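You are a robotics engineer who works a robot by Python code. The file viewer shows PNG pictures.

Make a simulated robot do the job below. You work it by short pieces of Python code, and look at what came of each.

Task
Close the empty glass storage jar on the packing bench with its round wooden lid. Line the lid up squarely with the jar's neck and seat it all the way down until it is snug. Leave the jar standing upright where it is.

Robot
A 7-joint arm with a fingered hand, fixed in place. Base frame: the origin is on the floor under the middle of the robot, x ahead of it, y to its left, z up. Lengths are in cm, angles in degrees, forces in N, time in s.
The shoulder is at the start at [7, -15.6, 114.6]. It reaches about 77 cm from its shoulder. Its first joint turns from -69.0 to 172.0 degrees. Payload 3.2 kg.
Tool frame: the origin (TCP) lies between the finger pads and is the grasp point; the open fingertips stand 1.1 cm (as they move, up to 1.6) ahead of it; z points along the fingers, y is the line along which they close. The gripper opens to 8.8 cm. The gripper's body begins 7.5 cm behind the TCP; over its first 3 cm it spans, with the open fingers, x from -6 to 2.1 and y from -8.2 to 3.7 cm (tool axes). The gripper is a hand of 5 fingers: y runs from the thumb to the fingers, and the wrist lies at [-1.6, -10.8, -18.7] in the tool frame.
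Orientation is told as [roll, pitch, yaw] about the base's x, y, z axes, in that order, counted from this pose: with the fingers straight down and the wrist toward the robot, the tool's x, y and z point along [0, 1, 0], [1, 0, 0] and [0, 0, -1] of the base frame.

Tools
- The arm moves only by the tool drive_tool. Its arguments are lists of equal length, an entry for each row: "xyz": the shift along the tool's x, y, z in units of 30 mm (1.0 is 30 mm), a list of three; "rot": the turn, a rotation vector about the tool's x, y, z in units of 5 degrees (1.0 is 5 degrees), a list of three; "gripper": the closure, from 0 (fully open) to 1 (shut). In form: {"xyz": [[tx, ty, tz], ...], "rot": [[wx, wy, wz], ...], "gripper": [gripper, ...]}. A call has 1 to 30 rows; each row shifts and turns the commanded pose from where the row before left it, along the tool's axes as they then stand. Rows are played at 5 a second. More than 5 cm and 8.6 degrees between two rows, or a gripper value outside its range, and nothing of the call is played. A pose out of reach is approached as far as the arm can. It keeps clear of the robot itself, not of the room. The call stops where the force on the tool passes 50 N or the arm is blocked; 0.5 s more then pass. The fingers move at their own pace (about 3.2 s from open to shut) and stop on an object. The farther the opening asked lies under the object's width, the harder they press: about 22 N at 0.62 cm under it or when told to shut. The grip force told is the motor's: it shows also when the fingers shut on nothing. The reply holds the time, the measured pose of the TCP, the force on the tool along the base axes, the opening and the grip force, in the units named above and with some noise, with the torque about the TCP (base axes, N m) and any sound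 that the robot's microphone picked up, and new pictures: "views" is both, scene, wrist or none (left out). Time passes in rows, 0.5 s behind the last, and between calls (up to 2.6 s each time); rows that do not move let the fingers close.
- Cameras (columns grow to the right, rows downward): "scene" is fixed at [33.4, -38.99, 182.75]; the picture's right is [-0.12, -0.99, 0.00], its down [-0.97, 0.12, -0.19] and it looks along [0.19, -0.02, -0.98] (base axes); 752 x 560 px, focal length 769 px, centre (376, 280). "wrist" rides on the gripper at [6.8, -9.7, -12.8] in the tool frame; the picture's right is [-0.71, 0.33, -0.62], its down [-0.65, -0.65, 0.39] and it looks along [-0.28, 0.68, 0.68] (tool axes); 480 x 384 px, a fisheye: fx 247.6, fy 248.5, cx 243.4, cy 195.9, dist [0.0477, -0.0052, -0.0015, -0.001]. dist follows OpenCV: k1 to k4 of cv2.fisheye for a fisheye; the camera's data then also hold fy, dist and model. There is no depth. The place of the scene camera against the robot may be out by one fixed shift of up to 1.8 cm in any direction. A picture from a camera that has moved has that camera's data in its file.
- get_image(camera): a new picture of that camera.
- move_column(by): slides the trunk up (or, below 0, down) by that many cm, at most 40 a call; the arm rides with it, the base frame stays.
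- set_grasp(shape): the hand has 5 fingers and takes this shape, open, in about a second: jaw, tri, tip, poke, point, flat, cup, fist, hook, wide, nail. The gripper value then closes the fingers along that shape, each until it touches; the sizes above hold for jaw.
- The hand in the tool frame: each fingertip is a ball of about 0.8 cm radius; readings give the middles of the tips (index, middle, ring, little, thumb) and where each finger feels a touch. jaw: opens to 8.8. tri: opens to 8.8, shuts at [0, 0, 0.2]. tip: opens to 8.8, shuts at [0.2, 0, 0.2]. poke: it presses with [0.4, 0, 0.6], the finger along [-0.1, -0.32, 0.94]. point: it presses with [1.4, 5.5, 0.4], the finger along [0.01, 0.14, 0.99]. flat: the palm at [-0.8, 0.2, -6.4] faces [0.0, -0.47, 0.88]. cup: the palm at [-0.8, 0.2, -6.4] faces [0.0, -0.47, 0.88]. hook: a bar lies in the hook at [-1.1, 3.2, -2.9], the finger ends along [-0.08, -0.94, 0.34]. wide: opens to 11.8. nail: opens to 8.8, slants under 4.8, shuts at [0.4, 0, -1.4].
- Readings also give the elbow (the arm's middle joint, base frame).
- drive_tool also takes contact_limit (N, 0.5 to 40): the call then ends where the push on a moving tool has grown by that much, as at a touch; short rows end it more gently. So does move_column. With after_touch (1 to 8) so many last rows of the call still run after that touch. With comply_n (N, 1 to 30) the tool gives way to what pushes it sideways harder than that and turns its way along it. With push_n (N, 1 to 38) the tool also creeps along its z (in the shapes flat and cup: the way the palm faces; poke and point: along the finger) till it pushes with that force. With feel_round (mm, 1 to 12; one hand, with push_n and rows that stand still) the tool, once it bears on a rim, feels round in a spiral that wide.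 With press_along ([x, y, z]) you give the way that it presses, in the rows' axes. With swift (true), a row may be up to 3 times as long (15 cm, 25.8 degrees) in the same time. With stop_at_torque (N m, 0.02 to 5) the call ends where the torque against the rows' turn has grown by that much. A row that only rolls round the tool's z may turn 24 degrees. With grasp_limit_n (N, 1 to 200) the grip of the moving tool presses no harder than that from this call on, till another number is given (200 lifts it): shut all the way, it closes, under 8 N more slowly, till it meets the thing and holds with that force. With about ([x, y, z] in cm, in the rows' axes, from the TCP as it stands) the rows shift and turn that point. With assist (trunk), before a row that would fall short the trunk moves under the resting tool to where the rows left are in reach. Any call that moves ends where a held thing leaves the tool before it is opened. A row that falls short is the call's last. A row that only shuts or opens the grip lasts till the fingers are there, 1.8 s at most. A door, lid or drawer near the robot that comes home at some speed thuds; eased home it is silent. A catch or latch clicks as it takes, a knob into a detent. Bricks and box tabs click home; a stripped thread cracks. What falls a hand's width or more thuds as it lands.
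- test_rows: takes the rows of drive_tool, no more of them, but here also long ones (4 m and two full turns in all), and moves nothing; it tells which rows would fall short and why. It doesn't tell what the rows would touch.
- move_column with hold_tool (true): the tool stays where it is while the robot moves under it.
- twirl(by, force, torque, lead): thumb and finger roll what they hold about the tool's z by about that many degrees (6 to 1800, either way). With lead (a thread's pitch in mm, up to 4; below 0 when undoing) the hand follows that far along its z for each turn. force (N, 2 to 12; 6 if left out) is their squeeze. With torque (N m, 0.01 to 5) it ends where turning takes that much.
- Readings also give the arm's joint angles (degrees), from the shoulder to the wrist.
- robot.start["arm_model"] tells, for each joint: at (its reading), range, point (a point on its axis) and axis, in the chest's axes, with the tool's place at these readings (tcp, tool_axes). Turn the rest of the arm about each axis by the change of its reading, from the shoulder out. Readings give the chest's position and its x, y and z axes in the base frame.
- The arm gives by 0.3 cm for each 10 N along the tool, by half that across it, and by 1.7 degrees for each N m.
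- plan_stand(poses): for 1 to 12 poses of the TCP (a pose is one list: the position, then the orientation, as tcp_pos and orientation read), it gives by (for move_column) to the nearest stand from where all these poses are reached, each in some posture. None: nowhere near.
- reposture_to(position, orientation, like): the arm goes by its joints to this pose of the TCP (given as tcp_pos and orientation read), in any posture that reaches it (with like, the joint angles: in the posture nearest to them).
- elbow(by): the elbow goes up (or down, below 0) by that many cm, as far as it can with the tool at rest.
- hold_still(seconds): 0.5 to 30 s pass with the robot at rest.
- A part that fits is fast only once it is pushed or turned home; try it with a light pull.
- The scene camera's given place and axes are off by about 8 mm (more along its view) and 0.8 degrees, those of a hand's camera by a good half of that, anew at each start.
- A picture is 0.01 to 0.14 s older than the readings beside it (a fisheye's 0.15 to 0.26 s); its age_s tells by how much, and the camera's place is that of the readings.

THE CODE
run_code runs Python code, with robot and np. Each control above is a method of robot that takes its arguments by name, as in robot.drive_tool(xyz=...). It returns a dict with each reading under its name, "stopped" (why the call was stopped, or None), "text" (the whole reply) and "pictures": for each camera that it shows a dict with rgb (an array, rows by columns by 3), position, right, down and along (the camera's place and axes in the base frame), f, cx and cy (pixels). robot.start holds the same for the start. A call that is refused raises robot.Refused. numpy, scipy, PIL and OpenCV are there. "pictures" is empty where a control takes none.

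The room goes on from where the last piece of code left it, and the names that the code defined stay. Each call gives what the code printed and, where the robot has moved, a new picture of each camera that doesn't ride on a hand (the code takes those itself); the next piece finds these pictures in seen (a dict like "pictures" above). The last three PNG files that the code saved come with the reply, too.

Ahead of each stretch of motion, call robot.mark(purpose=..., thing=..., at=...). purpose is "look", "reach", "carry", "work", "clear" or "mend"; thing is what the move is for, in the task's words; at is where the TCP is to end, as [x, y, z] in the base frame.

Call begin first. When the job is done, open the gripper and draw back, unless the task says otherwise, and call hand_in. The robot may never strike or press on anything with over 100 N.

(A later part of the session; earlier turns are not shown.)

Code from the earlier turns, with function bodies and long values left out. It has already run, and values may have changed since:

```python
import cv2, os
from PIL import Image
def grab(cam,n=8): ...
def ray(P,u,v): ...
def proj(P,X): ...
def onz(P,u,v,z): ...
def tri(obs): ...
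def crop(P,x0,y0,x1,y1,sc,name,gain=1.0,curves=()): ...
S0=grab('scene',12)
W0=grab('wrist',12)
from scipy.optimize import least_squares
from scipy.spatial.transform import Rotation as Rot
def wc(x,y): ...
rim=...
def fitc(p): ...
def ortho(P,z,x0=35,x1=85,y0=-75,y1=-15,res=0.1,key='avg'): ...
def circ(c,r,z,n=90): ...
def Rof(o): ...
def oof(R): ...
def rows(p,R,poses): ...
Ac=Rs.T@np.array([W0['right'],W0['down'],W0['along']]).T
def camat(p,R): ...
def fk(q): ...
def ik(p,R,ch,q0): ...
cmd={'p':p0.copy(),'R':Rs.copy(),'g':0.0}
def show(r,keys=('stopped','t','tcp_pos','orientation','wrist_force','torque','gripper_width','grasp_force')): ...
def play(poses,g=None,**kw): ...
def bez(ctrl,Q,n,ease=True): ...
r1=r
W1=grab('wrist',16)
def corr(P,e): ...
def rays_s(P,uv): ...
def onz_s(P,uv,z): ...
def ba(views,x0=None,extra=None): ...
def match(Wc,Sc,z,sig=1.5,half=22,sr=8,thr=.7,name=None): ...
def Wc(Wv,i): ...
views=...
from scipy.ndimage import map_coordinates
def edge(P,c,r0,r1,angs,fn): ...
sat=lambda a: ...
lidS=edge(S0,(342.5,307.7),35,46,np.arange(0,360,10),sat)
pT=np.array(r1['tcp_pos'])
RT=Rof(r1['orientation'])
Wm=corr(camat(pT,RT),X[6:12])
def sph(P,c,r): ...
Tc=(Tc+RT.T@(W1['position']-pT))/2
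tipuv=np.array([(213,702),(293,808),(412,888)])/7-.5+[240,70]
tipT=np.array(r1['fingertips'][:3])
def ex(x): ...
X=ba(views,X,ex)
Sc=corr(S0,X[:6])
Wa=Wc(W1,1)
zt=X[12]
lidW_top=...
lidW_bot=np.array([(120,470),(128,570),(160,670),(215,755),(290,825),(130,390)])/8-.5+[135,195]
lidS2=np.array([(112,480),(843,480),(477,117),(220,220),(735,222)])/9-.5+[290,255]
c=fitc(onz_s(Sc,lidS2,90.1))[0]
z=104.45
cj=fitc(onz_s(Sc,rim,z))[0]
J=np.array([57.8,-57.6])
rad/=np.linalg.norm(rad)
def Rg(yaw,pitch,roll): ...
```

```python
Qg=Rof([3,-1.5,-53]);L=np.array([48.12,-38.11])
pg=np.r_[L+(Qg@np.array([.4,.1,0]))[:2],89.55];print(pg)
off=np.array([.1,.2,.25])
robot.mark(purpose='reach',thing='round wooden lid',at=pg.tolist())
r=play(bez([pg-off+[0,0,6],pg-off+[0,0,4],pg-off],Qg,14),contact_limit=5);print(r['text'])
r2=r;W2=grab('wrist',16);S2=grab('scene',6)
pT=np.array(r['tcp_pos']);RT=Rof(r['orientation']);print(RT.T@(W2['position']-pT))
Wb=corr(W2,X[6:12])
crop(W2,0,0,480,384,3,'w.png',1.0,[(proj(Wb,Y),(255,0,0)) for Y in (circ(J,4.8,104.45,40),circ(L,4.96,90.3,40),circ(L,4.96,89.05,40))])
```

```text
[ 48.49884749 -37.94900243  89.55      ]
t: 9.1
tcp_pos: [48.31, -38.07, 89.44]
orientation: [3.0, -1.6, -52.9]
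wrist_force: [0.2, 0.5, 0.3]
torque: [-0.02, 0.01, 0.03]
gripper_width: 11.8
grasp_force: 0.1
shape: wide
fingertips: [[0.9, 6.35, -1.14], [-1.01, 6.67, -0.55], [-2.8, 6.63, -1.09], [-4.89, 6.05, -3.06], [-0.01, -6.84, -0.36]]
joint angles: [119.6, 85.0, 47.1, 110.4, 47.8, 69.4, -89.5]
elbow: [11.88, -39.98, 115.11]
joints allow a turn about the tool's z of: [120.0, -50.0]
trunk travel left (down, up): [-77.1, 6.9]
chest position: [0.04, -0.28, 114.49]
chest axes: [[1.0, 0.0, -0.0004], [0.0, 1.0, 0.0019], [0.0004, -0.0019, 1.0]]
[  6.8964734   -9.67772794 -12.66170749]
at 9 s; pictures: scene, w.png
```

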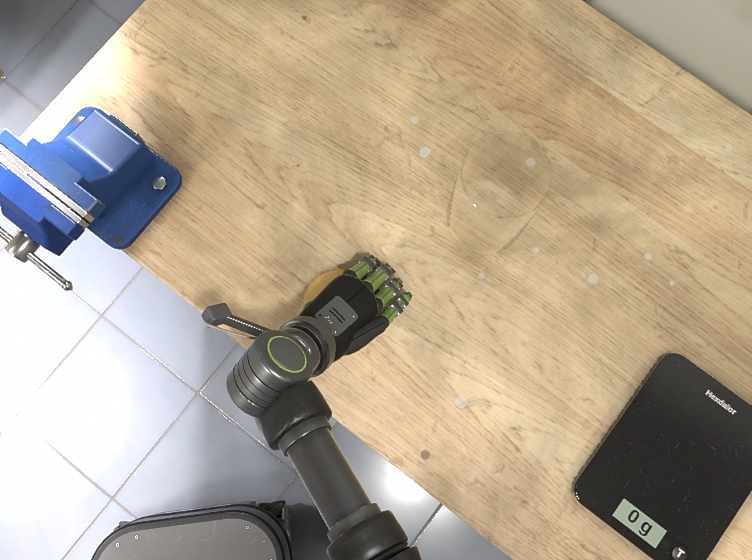

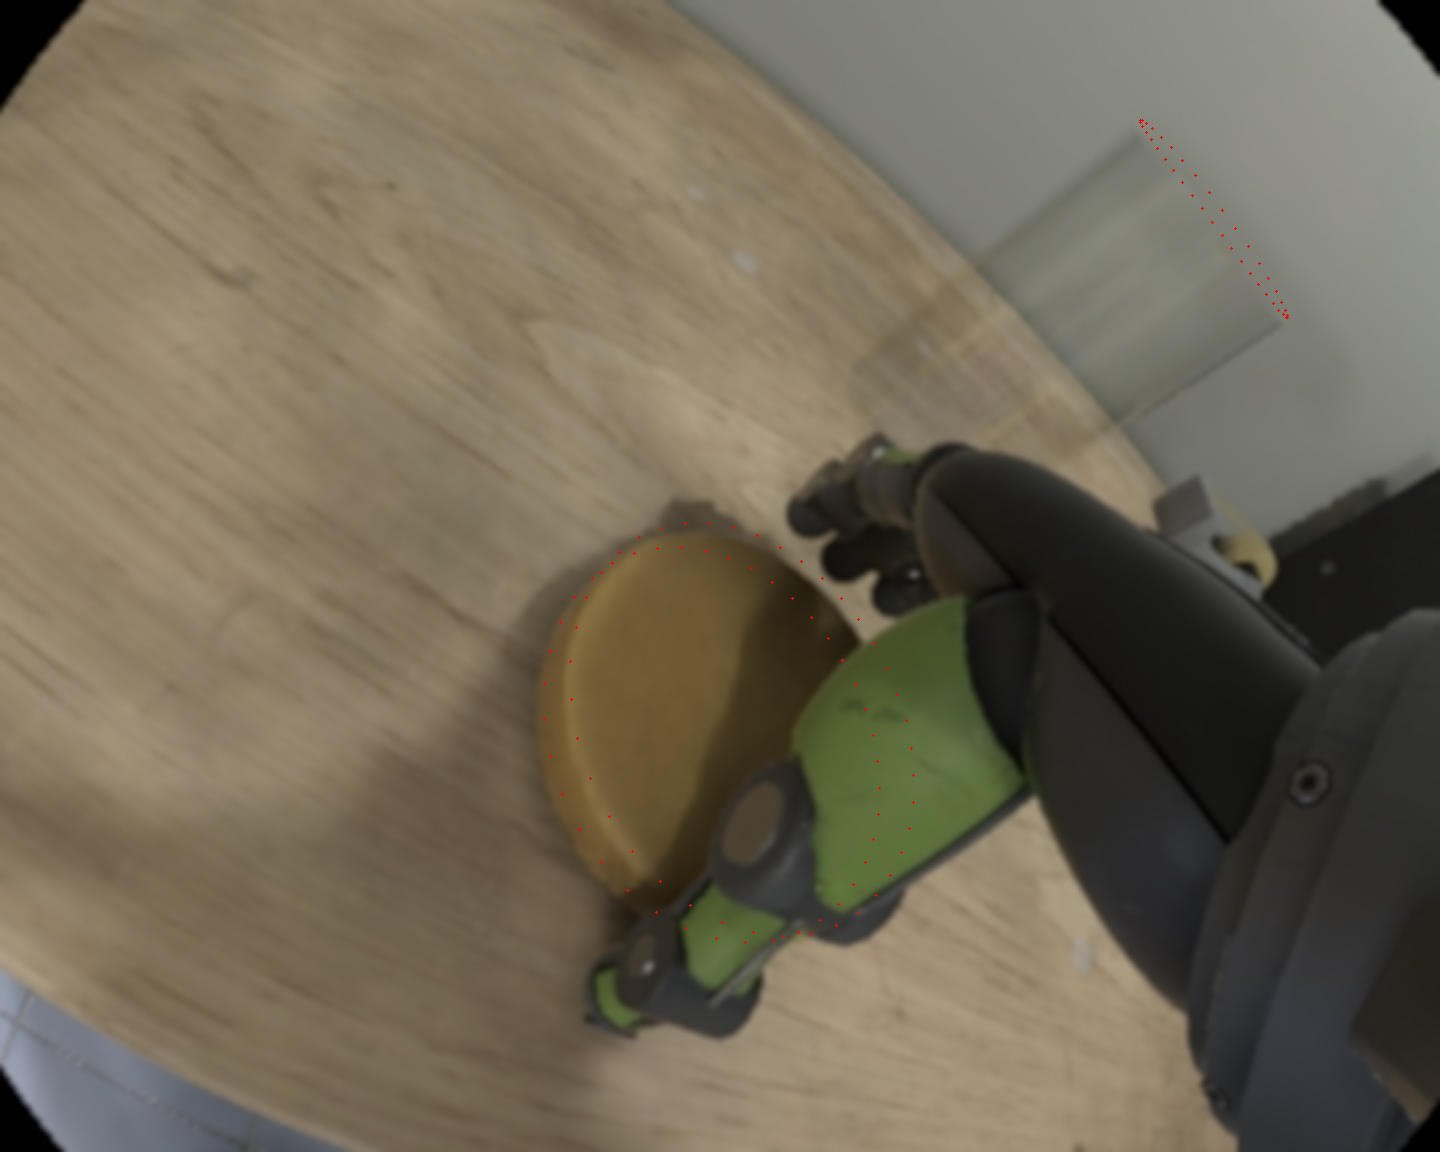

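```python
Tc=np.array([6.8,-9.7,-12.8])
def ba(views,x0=None,extra=None):
    def f(x):
        Sc=corr(S0,x[:6]);res=[x[:3]/np.array([1.1,1.1,1.4]),x[3:6]/.6,x[6:9]/.35,x[9:12]/.35]
        for i,(Wv,(a,b)) in enumerate(views):
            e=x[13+6*i:19+6*i]
            d=(proj(corr(Wv,x[6:12]+e),onz_s(Sc,a,x[12]))-b).ravel()/.25
            res+=[np.sign(d)*np.sqrt(2*(np.sqrt(1+d*d)-1)),e[:3]/.08,e[3:]/.08]
        if extra: res.append(extra(x))
        return np.concatenate(res)
    x=np.zeros(13+6*len(views));x[12]=88
    if x0 is not None: x[:min(len(x0),len(x))]=x0[:len(x)]
    r=least_squares(f,x);sd=np.sqrt(np.diag(np.linalg.inv(r.jac.T@r.jac)))
    print('x',r.x[:13].round(2),'\nsd',sd[:13].round(2))
    for i,(Wv,(a,b)) in enumerate(views):
        d=proj(corr(Wv,r.x[6:12]+r.x[13+6*i:19+6*i]),onz_s(corr(S0,r.x[:6]),a,r.x[12]))-b;print(len(a),np.median(np.linalg.norm(d,axis=1)).round(2),r.x[13+6*i:19+6*i].round(2))
    return r.x
np.set_printoptions(suppress=True,linewidth=160)
m2=match(Wc(W2,2),corr(S0,X[:6]),X[12],1.4)
views=views[:2]+[(W2,m2)];X=ba(views,X,ex)
Sc=corr(S0,X[:6]);Wb=Wc(W2,2);Wa=Wc(W1,1)
for z in (90,90.2,90.4):
    print(z,fitc(np.array([onz(Wa,*p,z) for p in lidW_top]))[0].round(2),fitc(onz_s(Sc,lidS2,z))[0].round(2))
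c=fitc(onz_s(Sc,lidS2,X[12]+2.2))[0]
crop(W2,170,150,320,350,6,'lid.png',2.0,[(proj(Wb,circ(c,c[2],X[12]+2.2,60)),(255,0,0)),(proj(Wb,circ(c,c[2],X[12]+1.0,60)),(0,255,0))])
z=X[12]+16.4;cj=fitc(onz_s(Sc,rim,z))[0];print(cj,z)
crop(W2,270,25,445,175,6,'jar.png',4,[(proj(Wb,circ(cj,cj[2],zz,40)),(255,0,0)) for zz in (z,X[12])])
```

```text
x [ 0.18  0.82 -0.83  0.58  0.86  0.58 -0.25  0.03 -0.03  0.1   0.47  0.28 87.49] 
sd [0.25 0.27 0.27 0.15 0.14 0.23 0.07 0.09 0.2  0.15 0.12 0.17 0.18]
48 0.23 [-0.06  0.01 -0.03  0.02  0.01 -0.06]
131 0.06 [-0.08  0.08  0.08  0.05 -0.04  0.05]
66 0.12 [ 0.1  -0.14 -0.05 -0.05  0.04  0.02]
90 [ 48.17 -38.18   4.99] [ 48.18 -38.28   4.99]
90.2 [ 48.16 -38.06   4.94] [ 48.15 -38.28   4.98]
90.4 [ 48.14 -37.93   4.89] [ 48.12 -38.28   4.97]
[ 58.02824449 -57.93491409   4.93138356] 103.88834659661336
at 9 s; pictures: lid.png, jar.png
```

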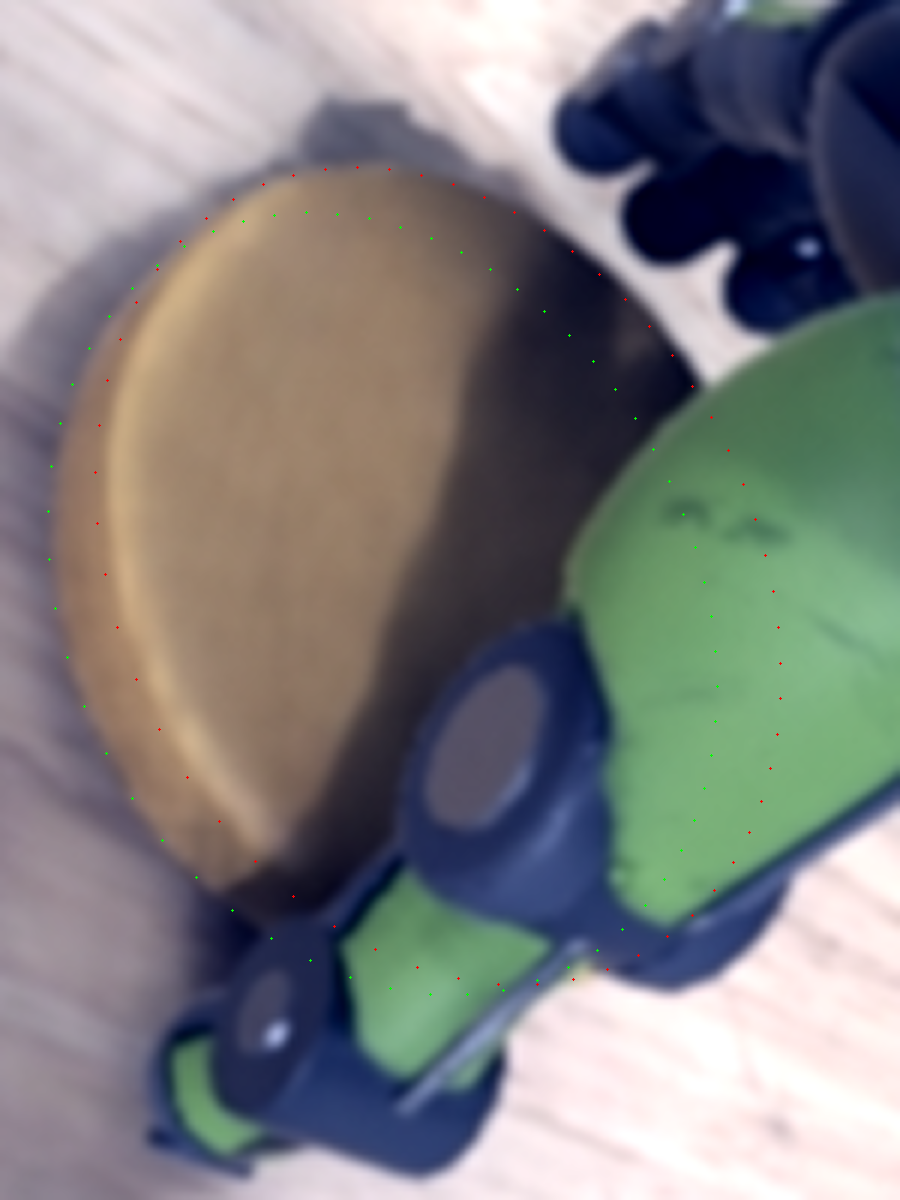

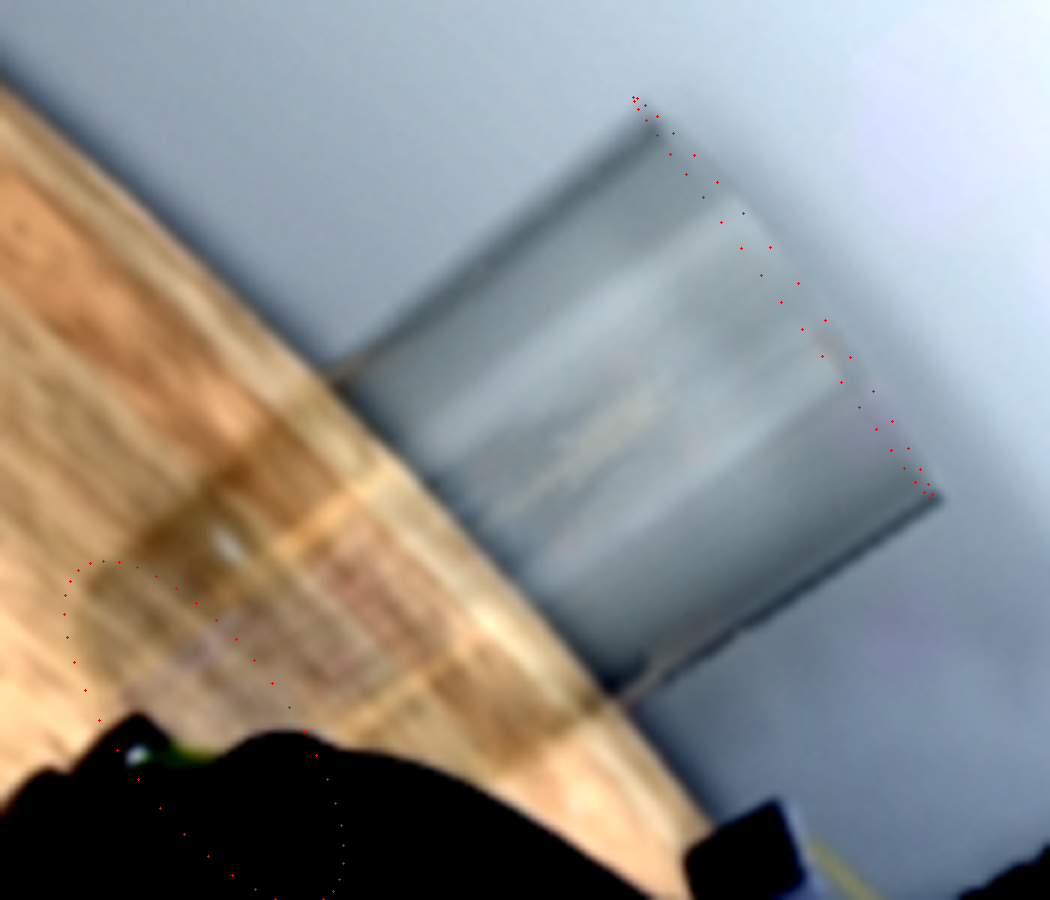

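```python
def A_(P): return np.array([P['right'],P['down'],P['along']]).T
def toolpose(Wv):
    C=corr(camat([0,0,0],np.eye(3)),X[6:12]);R=A_(Wv)@A_(C).T;return Wv['position']-R@C['position'],R
for i,(Wv,rr) in enumerate([(W0,robot.start),(W1,r1),(W2,r2)]):
    p,R=toolpose(Wc(Wv,i));print(p.round(2),oof(R).round(2),rr['tcp_pos'],rr['orientation'])
print('lid top in tool',R.T@(np.r_[c[:2],X[12]+2.25]-p))
def bearing_img(P,cj,z0,z1,name=None):
    d=cj[:2]-P['position'][:2];D=np.linalg.norm(d);d/=D;n=np.array([d[1],-d[0]])
    s=np.arange(-7,7,.025);zs=np.arange(z1,z0,-.05);Sg,Z=np.meshgrid(s,zs)
    uv=proj(P,np.c_[cj[0]+Sg.ravel()*n[0],cj[1]+Sg.ravel()*n[1],Z.ravel()]).reshape(*Z.shape,2).astype(np.float32)
    im=cv2.remap(P['avg'],uv[...,0],uv[...,1],cv2.INTER_CUBIC);im=np.clip((im-np.median(im,(0,1)))*3.5+128,0,255).astype(np.uint8)
    for k in (-5,-4.5,0,4.5,5): im[::12,int(round((k+7)/.025))]=(255,0,0);im[1::12,int(round((k+7)/.025))]=(255,0,0)
    print('D',D.round(2),'n',n.round(3));return im
ims=[bearing_img(P,cj,86,107) for P in (Sc,Wc(W0,0),Wc(W1,1),Wc(W2,2))]
Image.fromarray(np.vstack([np.hstack(ims[:2]),np.hstack(ims[2:])])).save('b.png')
```

```text
[ 43.94 -10.14 121.27] [ 0.06 -0.    0.05] [43.82, -10.16, 121.42] [0.1, 0.0, 0.0]
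[ 47.83 -36.84  97.99] [  0.08   0.15 -49.74] [47.86, -36.67, 98.47] [0.0, 0.3, -49.7]
[ 48.46 -38.04  89.42] [  2.95  -1.34 -52.79] [48.31, -38.07, 89.44] [3.0, -1.6, -52.9]
lid top in tool [-0.30860813  0.05897346 -0.32910589]
D 31.82 n [-0.594 -0.805]
D 59.74 n [-0.916 -0.4  ]
D 34.91 n [-0.947 -0.321]
D 33.52 n [-0.948 -0.318]
at 9 s; pictures: b.png
```

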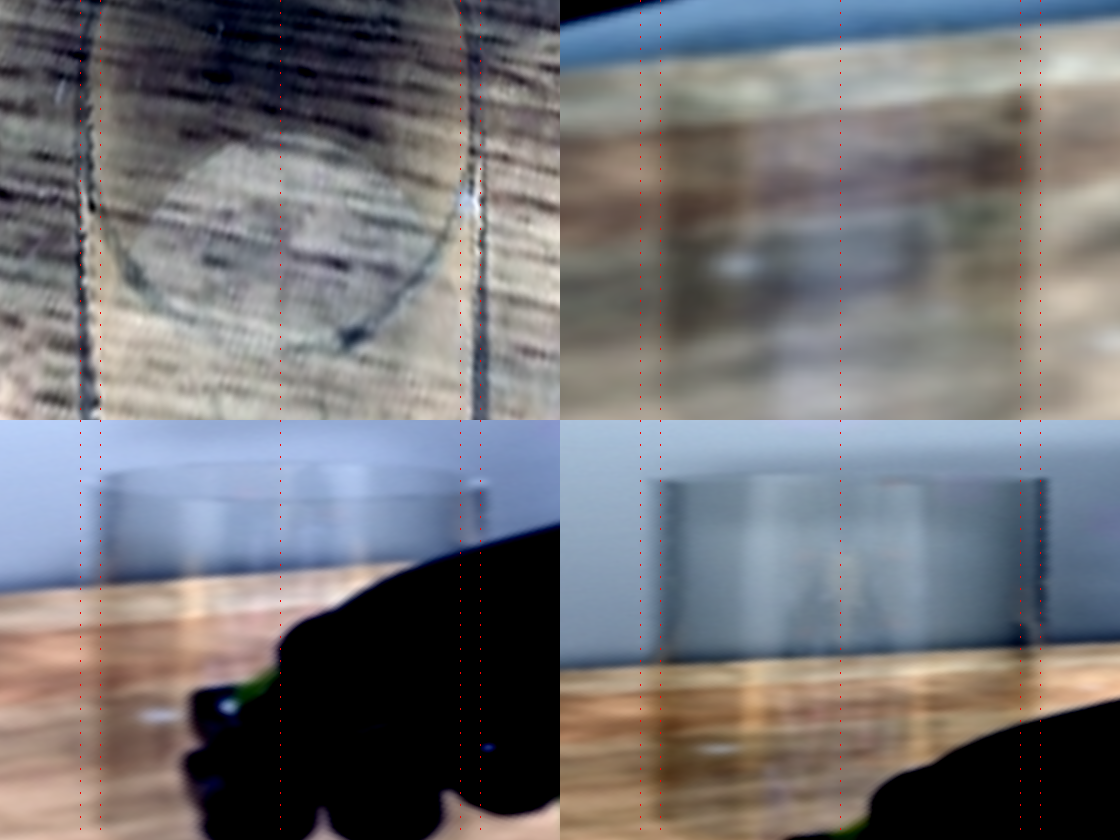

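```python
p=cmd['p']+[0,0,-.45]
robot.mark(purpose='reach',thing='round wooden lid',at=[48.4,-38.05,89.0])
r=play([(p+[0,0,.15],Qg)]+[(p,Qg)]*7,g=[0,.03,.09,.15,.21,.27,.3,.3]);print(r['text'])
r3=r;W3=grab('wrist',12)
crop(W3,170,130,340,350,5,'lid.png',1.5,[(proj(Wc(W3,3),circ(c,c[2],X[12]+2.2,60)),(255,0,0)),(proj(Wc(W3,3),circ(c,c[2],X[12]+1.0,60)),(0,255,0))])
```

```text
t: 12.9
tcp_pos: [48.35, -37.93, 89.23]
orientation: [3.0, -1.3, -52.9]
wrist_force: [-0.5, -0.8, 2.7]
mean force: [0.31, 0.03, 1.39]
torque: [0.12, 0.13, -0.02]
gripper_width: 10.02
grasp_force: 22.3
shape: wide
fingertips: [[0.89, 5.63, -0.64], [-1.02, 5.82, -0.09], [-2.79, 5.56, -0.4], [-4.57, 4.94, -2.14], [-0.01, -5.1, 0.13]]
touch: [[0.82, 5.14, -1.26], [-0.98, 5.19, -0.08], [-2.71, 4.68, -1.38], -, [-0.03, -4.58, 0.11]]
joint angles: [119.4, 84.8, 46.9, 110.1, 47.9, 69.0, -89.3]
elbow: [11.57, -39.81, 114.91]
joints allow a turn about the tool's z of: [120.0, -50.0]
trunk travel left (down, up): [-77.1, 6.9]
chest position: [-0.0, -0.25, 114.49]
chest axes: [[1.0, 0.0, 0.0], [0.0, 1.0, 0.0015], [0.0, -0.0015, 1.0]]
at 13 s; pictures: scene, lid.png
```

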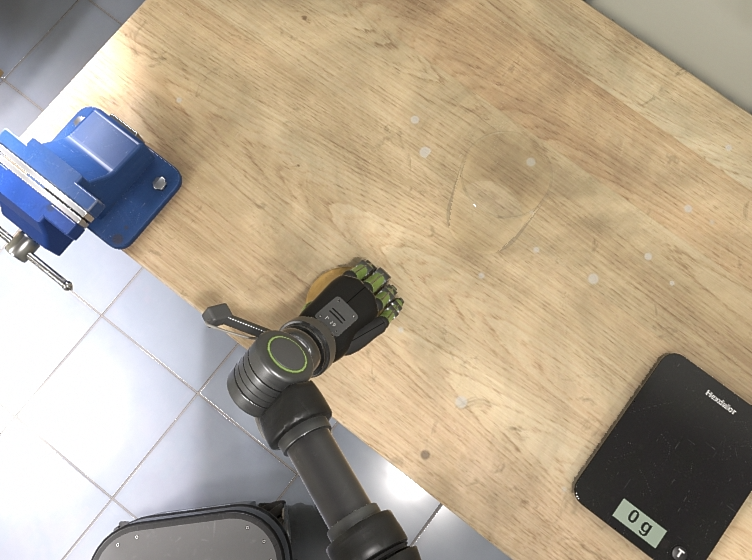

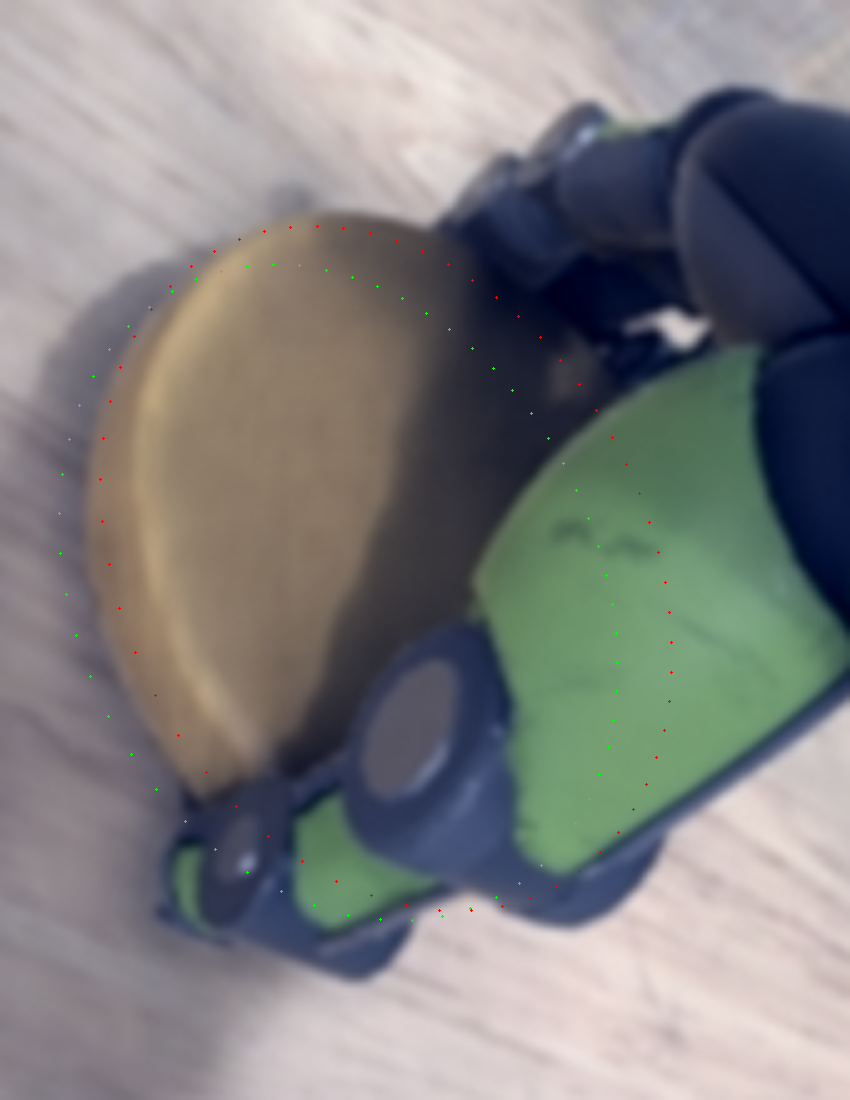

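```python
def ring3(cen,n,r,dz,angs):
    n=n/np.linalg.norm(n);u=np.cross([0,1,0],n);u/=np.linalg.norm(u);v=np.cross(n,u);t=np.radians(angs)[:,None]
    return cen+n*dz+r*(u*np.cos(t)+v*np.sin(t))
def outline(P,par,T=1.2,R_=4.97,e=.2):
    cen=par[:3];n=np.array([np.tan(np.radians(par[3])),np.tan(np.radians(par[4])),1]);a=np.arange(0,360,3.)
    pts=[ring3(cen,n,R_-.05,-T,a)]+[ring3(cen,n,R_-e+e*np.cos(t),-e+e*np.sin(t),a) for t in np.radians([0,30,60,90])]
    uv=proj(P,np.vstack(pts));from scipy.spatial import ConvexHull;return uv[ConvexHull(uv).vertices]
def sdist(poly,pts):
    a=poly;b=np.roll(poly,-1,0);d=b-a;nn=np.c_[d[:,1],-d[:,0]];nn/=np.linalg.norm(nn,axis=1)[:,None]
    return ((pts[:,None]-a[None])*nn[None]).sum(2).max(1)
sat2=lambda a:cv2.GaussianBlur((a[...,0]-a[...,2])/(a[...,0]+15),(0,0),.8)
def lidpts(P,par,angs,w=7):
    poly=outline(P,par);c0=proj(P,par[:3]-[0,0,.5])[0];out=[]
    for a in angs:
        rr=np.arange(10,120,.25);d=sdist(poly,c0+rr[:,None]*[np.cos(np.radians(a)),np.sin(np.radians(a))]);r0=rr[np.argmin(abs(d))]
        out.append(edge(P,c0,r0-w,r0+w,[a],lambda a:cv2.GaussianBlur(a[...,0]-1.2*a[...,2],(0,0),.8))[0])
    return np.array(out)
def fitlid(P,pts,par0,prior=None,**kw):
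    f=lambda q:np.r_[sdist(outline(P,q,**kw),pts)/.4,(q-par0)/np.array([2,2,2,10,10]),prior(q) if prior else []]
    r=least_squares(f,par0,loss='soft_l1',diff_step=None,x_scale=[.1,.1,.1,1,1]);print('fit',r.x.round(2),'sd',np.sqrt(np.diag(np.linalg.inv(r.jac.T@r.jac))).round(2),'rms',(np.median(abs(r.fun[:len(pts)]))*.4).round(2));return r.x
m3=match(Wc(W3,3),corr(S0,X[:6]),X[12],1.4);views=views[:3]+[(W3,m3)];X=ba(views,X,ex)
Sc=corr(S0,X[:6]);Wb=Wc(W2,2);Wd=Wc(W3,3);c=fitc(onz_s(Sc,lidS2,X[12]+2.2))[0]
par2=np.r_[c[:2],X[12]+2.3,0,0];print(par2)
far2=np.array([(560,240),(620,292),(690,372)])/6-.5+[170,150]
pts2=np.r_[lidpts(Wb,par2,np.arange(115,285,5)),far2];q2=fitlid(Wb,pts2,par2)
p3,R3=toolpose(Wd);print(p3,oof(R3))
tc=np.array([[0.82,5.14,-1.26],[-0.98,5.19,-0.08],[-2.71,4.68,-1.38],[-0.03,-4.58,0.11]])@R3.T+p3;print(tc,fitc(tc))
par3=par2+[.2,-.4,.1,0,0];pts3=lidpts(Wd,par3,np.arange(125,285,5));q3=fitlid(Wd,pts3,par3)
cc=fitc(tc)[0];q3=fitlid(Wd,pts3,par3,lambda q:(q[:2]-cc[:2])/.1)
crop(W2,170,150,320,350,5,'lid2.png',2.0,[(outline(Wb,q2),(255,0,0)),(pts2,(0,255,0))])
W3g=dict(W3);W3g['avg']=255*(W3['avg']/255)**.5
crop(W3g,170,150,320,350,5,'lid.png',2.5,[(outline(Wd,q3),(255,0,0)),(pts3,(0,255,0))])
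```

```text
x [ 0.06  0.84 -0.78  0.59  0.91  0.55 -0.26  0.03 -0.04  0.11  0.49  0.28 87.54] 
sd [0.24 0.25 0.26 0.14 0.13 0.23 0.07 0.09 0.2  0.14 0.11 0.16 0.17]
48 0.24 [-0.07  0.02 -0.02  0.03 -0.   -0.08]
131 0.07 [-0.08  0.07  0.05  0.06 -0.05  0.03]
66 0.12 [ 0.1  -0.15 -0.09 -0.04  0.02  0.01]
71 0.08 [-0.    0.    0.07 -0.02  0.04  0.05]
[ 48.23340946 -38.23151213  89.83875767   0.           0.        ]
fit [ 48.24 -38.33  89.56  -3.76   2.52] sd [0.03 0.08 0.14 1.08 0.67] rms 0.19
[ 48.43945593 -37.95090325  89.02529636] [  3.13355781  -1.30934835 -52.78155922]
[[ 52.126763   -41.565709    90.44534774]
 [ 50.79474823 -42.67684263  89.17019335]
 [ 49.03752886 -43.33673632  90.36171356]
 [ 45.65241605 -34.32114996  88.80919496]] (array([ 48.29619084, -38.46584827,   4.91681417]), array([ 0.01, -0.02,  0.01, -0.  ]))
fit [ 48.3  -38.61  89.83  -2.54   2.36] sd [0.11 0.24 0.39 2.42 1.19] rms 0.27
fit [ 48.26 -38.51  89.99  -1.66   2.07] sd [0.05 0.1  0.17 1.5  0.99] rms 0.28
at 13 s; pictures: lid2.png, lid.png
```

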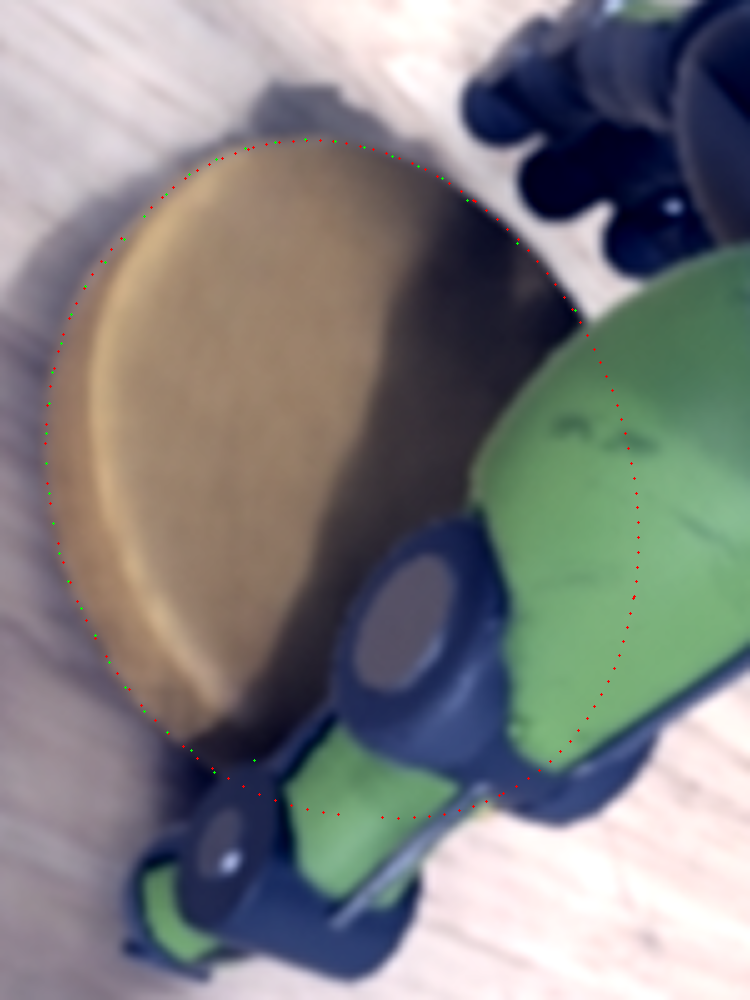

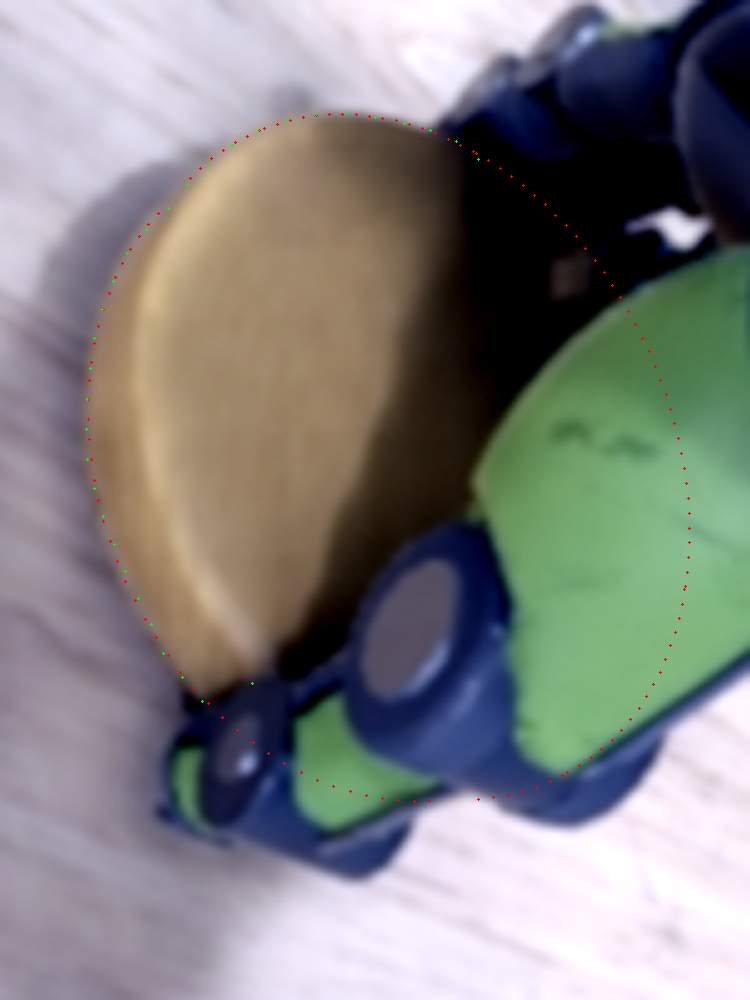

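```python
Wa=Wc(W1,1)
pts1=lidpts(Wa,par2,np.r_[np.arange(85,365,6)],5)
def f(q):
    par=np.r_[q[:3],0,0];kw=dict(T=q[3],R_=q[4],e=.2)
    return np.r_[(sdist(outline(Wa,par,**kw),pts1)-q[5]),(sdist(outline(Wb,par,**kw),pts2[1:-3])-q[5]),sdist(outline(Wb,par,**kw),far2)+.5,sdist(outline(Sc,par,**kw),lidS2)*2,q[5]*.5]/.4
rr=least_squares(f,np.r_[par2[:3],1.2,4.97,0],loss='soft_l1',x_scale=.1);print(rr.x.round(3),np.sqrt(np.diag(np.linalg.inv(rr.jac.T@rr.jac))).round(3));print((rr.fun*.4).round(1))
kw=dict(T=rr.x[3],R_=rr.x[4]+rr.x[5]*.07)
fitlid(Wb,pts2[1:-3],par2,**kw);fitlid(Wb,pts2[1:-3],par2,lambda q:(q[:2]-rr.x[:2])/.1,**kw)
fitlid(Wd,pts3[1:],par3,**kw);q3=fitlid(Wd,pts3[1:],par3,lambda q:(q[:2]-cc[:2])/.1,**kw)
S3=grab('scene',6)
crop(S3,280,240,420,370,7,'s.png',1.0,[(outline(Sc,q3,**kw),(255,0,0)),(outline(Sc,np.r_[rr.x[:3],0,0],**kw),(0,0,255))])
```

```text
[ 48.185 -38.27   90.01    1.569   4.986   0.069] [0.011 0.02  0.034 0.044 0.017 0.193]
[ 0.3  0.3  0.1 -0.1 -0.4 -0.3 -0.3 -0.2 -0.2 -0.2 -0.2 -0.2  0.  -0.2 -0.1 -0.2 -0.2  0.1 -0.  -0.1 -0.8 -0.7 -0.4  0.1  0.1  0.1  0.2  0.3  0.1  0.1  0.1
  0.2  0.3  0.4  0.2  0.1  0.2  0.3  0.2 -0.1  0.1  0.1  0.2  0.1  0.2  0.2 -0.   0.  -0.6  0.1  0.5  0.5  0.4  0.1  0.1  0.6  0.5  0.2  0.  -0.1 -0.3 -0.3
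  0.  -0.2 -0.   0.1 -0.5 -0.2 -0.  -0.1  0.   0.  -0.  -0.2 -0.1 -0.2 -0.2 -0.2 -0.1  0.  -0.5 -0.8 -0.3  0.7 -0.3  0.6  1.4 -0.1  0. ]
fit [ 48.18 -38.28  89.99   0.13   0.53] sd [0.03 0.09 0.17 1.33 0.7 ] rms 0.13
fit [ 48.18 -38.27  89.99   0.17   0.53] sd [0.03 0.06 0.13 1.09 0.69] rms 0.13
fit [ 48.16 -38.43  90.4    0.78  -1.42] sd [0.08 0.17 0.28 1.55 1.01] rms 0.12
fit [ 48.18 -38.47  90.33   0.48  -1.15] sd [0.04 0.08 0.14 1.03 0.84] rms 0.15
at 13 s; pictures: s.png
```

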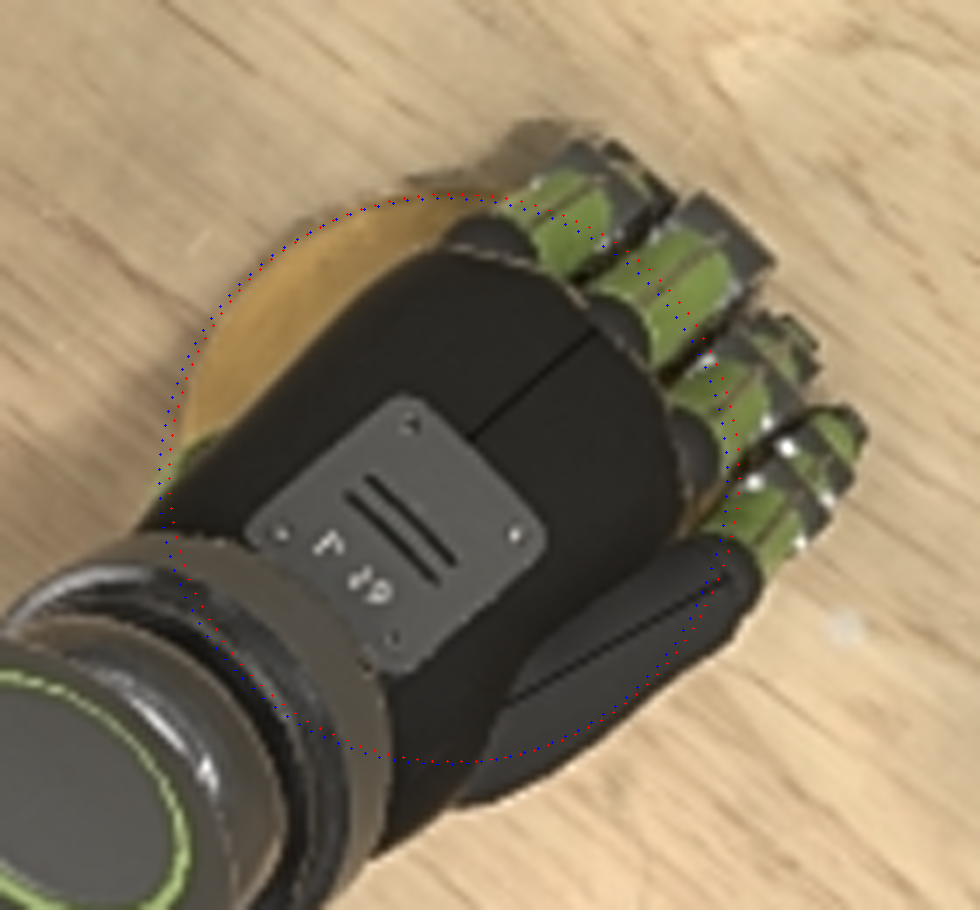

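```python
robot.mark(purpose='carry',thing='round wooden lid',at=[57.9,-57.4,106.5])
r=robot.move_column(by=6.8);print(r['text']);r4=r
cmd['p']=cmd['p']+[0,0,6.8]
W4=grab('wrist',16);S4=grab('scene',6)
crop(W4,0,0,480,384,3,'w.png',1.0,[(pts3,(255,0,0))])
```

```text
t: 14.4
tcp_pos: [48.37, -38.2, 95.75]
orientation: [3.0, -1.4, -52.8]
wrist_force: [0.1, 0.6, -0.3]
torque: [-0.01, 0.0, 0.02]
gripper_width: 9.13
grasp_force: 22.2
shape: wide
fingertips: [[0.9, 5.66, -0.56], [-1.02, 5.82, -0.09], [-2.79, 5.56, -0.4], [-4.57, 4.94, -2.14], [-0.01, -5.1, 0.13]]
touch: [[0.82, 5.06, -1.31], [-0.93, 5.16, -0.1], [-2.55, 4.62, -1.42], -, [0.01, -4.47, 0.11]]
joint angles: [119.8, 84.7, 45.9, 110.1, 47.4, 68.7, -88.8]
elbow: [11.69, -40.34, 121.75]
trunk travel left (down, up): [-83.9, 0.1]
chest position: [-0.05, -0.34, 121.33]
chest axes: [[1.0, 0.0, -0.0006], [0.0, 1.0, 0.0021], [0.0006, -0.0021, 1.0]]
at 14 s; pictures: scene, w.png
```

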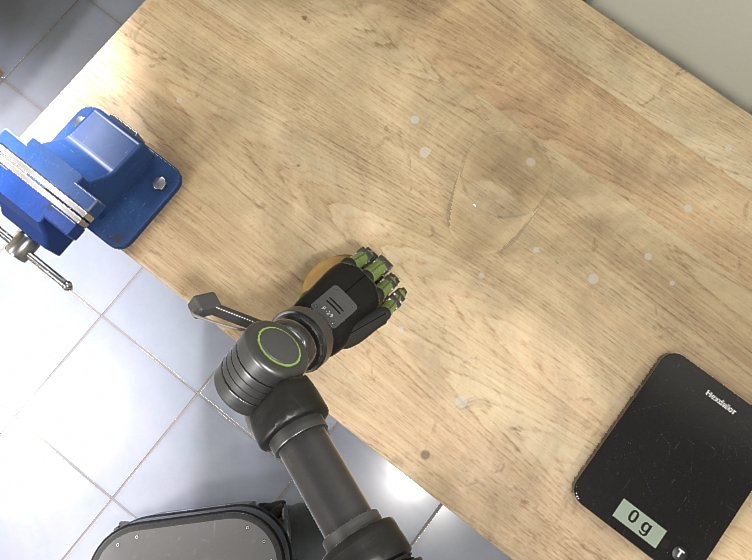

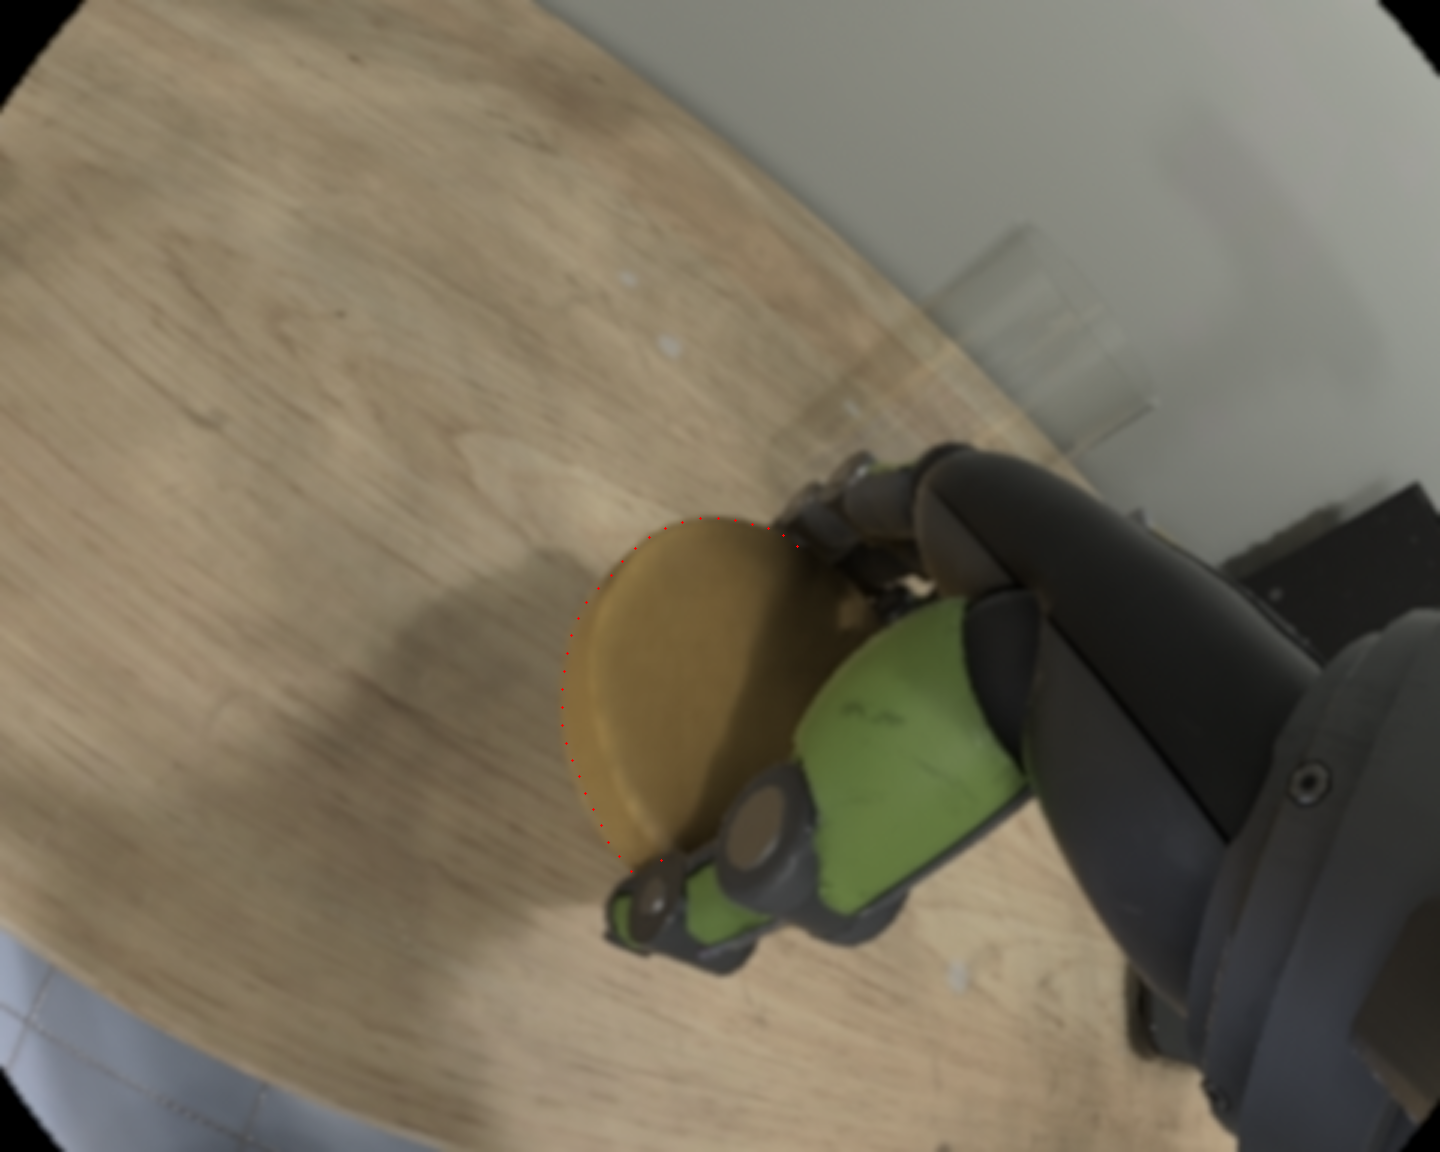

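```python
W4=grab('wrist',40)
m4=match(Wc(W4,4),corr(S0,X[:6]),X[12],1.6);views=views[:4]+[(W4,m4)];Xold=X.copy();X=ba(views,X,ex)
Sc=corr(S0,X[:6]);Wa=Wc(W1,1);Wb=Wc(W2,2);Wd=Wc(W3,3);We=Wc(W4,4)
sat3=lambda a:cv2.GaussianBlur(a[...,0]-1.5*a[...,2],(0,0),.6)
def lidpts(P,par,angs,w=7,fn=sat3):
    poly=outline(P,par,**kw);c0=proj(P,par[:3]-[0,0,.5])[0];out=[]
    for a in angs:
        rr=np.arange(10,120,.25);d=sdist(poly,c0+rr[:,None]*[np.cos(np.radians(a)),np.sin(np.radians(a))]);r0=rr[np.argmin(abs(d))]
        out.append(edge(P,c0,r0-w,r0+w,[a],fn)[0])
    return np.array(out)
satw=lambda a:cv2.GaussianBlur(a[...,0]-1.35*a[...,2],(0,0),.8)
parL=np.r_[rr.x[:3],0,0]
ps0=lidpts(Sc,parL,np.arange(0,360,6),4);pw1=lidpts(Wa,parL,np.arange(85,365,6),5,satw);pw2=lidpts(Wb,parL,np.arange(125,280,4),5,satw)
def f(q):
    par=np.r_[q[:3],0,0];k=dict(T=q[3],R_=q[4],e=.2)
    return np.r_[(sdist(outline(Wa,par,**k),pw1)-q[5]),(sdist(outline(Wb,par,**k),pw2)-q[5]),sdist(outline(Sc,par,**k),ps0)-q[6],q[5]*.5,q[6]*2]/.3
rr=least_squares(f,np.r_[parL[:3],1.5,4.97,0,0],loss='soft_l1',x_scale=.1);print(rr.x.round(3),np.median(abs(rr.fun))*.3)
kw=dict(T=rr.x[3],R_=rr.x[4]);bw,bs=rr.x[5:]
def jointfit(Wv,Sv,par0,aw,as_,save=False):
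    Sv=corr(Sv,X[:6]);par=par0
    for it in range(2):
        pw=lidpts(Wv,par,aw,6,satw);ps=lidpts(Sv,par,as_,4)
        f=lambda q:np.r_[(sdist(outline(Wv,q,**kw),pw)-bw)/.3,(sdist(outline(Sv,q,**kw),ps)-bs)/.3,(q-par0)/np.array([2,2,2,10,10])]
        r=least_squares(f,par,loss='soft_l1',x_scale=[.1,.1,.1,1,1]);par=r.x
    print('fit',r.x.round(2),'sd',np.sqrt(np.diag(np.linalg.inv(r.jac.T@r.jac))).round(2),'res',(np.median(abs(r.fun))*.3).round(2))
    p,R=toolpose(Wv);n=np.array([np.tan(np.radians(par[3])),np.tan(np.radians(par[4])),1]);n/=np.linalg.norm(n)
    print('  tool',p.round(2),oof(R).round(2),'lid in tool',(R.T@(par[:3]-p)).round(2),(R.T@n).round(3))
    if save:
        u=proj(Sv,par[:3])[0].astype(int);crop(Sv,u[0]-70,u[1]-65,u[0]+70,u[1]+85,6,'s.png',1.0,[(outline(Sv,par,**kw),(255,0,0)),(ps,(0,255,0))])
        crop(Wv,170,150,320,350,5,'lid.png',1.8,[(outline(Wv,par,**kw),(255,0,0)),(pw,(0,255,0))])
    return par,R.T@(par[:3]-p),R.T@n
jointfit(Wb,S2,parL,np.arange(125,280,3),np.arange(190,268,3))
jointfit(Wd,S3,q3,np.arange(130,272,3),np.arange(192,265,3))
q4,lidT,nT=jointfit(We,S4,q3+[0,0,6.8,0,0],np.arange(130,272,3),np.arange(192,265,3),True)
cj=np.array([57.7,-57.77])
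ims=[bearing_img(P,cj,86,107) for P in (Sc,We,Wa,Wb)]
Image.fromarray(np.vstack([np.hstack(ims[:2]),np.hstack(ims[2:])])).save('b.png')
```

```text
x [ 0.1   0.85 -0.82  0.61  0.9   0.5  -0.26  0.04 -0.05  0.12  0.5   0.26 87.52] 
sd [0.22 0.22 0.25 0.12 0.11 0.23 0.07 0.09 0.2  0.14 0.11 0.16 0.17]
48 0.22 [-0.07  0.02 -0.02  0.04 -0.02 -0.1 ]
131 0.06 [-0.07  0.06  0.07  0.08 -0.08  0.02]
66 0.12 [ 0.11 -0.16 -0.06 -0.02 -0.   -0.01]
71 0.09 [ 0.01 -0.01  0.1  -0.    0.02  0.03]
115 0.07 [-0.02  0.04 -0.09 -0.07  0.09  0.07]
[ 48.205 -38.246  90.09    1.623   4.968  -0.013   0.835] 0.2104186846758939
fit [ 48.24 -38.33  89.92  -0.14   1.37] sd [0.02 0.02 0.04 0.64 0.52] res 0.22
  tool [ 48.49 -38.04  89.44] [  2.96  -1.33 -52.73] lid in tool [-0.35  0.1  -0.49] [ 0.064  0.003 -0.998]
fit [ 48.36 -38.75  89.98  -0.15   1.11] sd [0.02 0.03 0.05 0.64 0.61] res 0.24
  tool [ 48.46 -37.97  89.01] [  3.14  -1.3  -52.75] lid in tool [-0.5   0.57 -0.98] [ 0.064  0.006 -0.998]
fit [ 48.31 -38.8   96.51  -1.34   1.3 ] sd [0.02 0.02 0.04 0.67 0.62] res 0.19
  tool [ 48.43 -38.04  95.6 ] [  3.01  -1.48 -52.76] lid in tool [-0.51  0.56 -0.92] [ 0.048 -0.006 -0.999]
D 31.51 n [-0.597 -0.803]
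D 33.31 n [-0.95  -0.313]
D 34.66 n [-0.949 -0.314]
D 33.27 n [-0.951 -0.311]
at 14 s; pictures: s.png, lid.png, b.png
```

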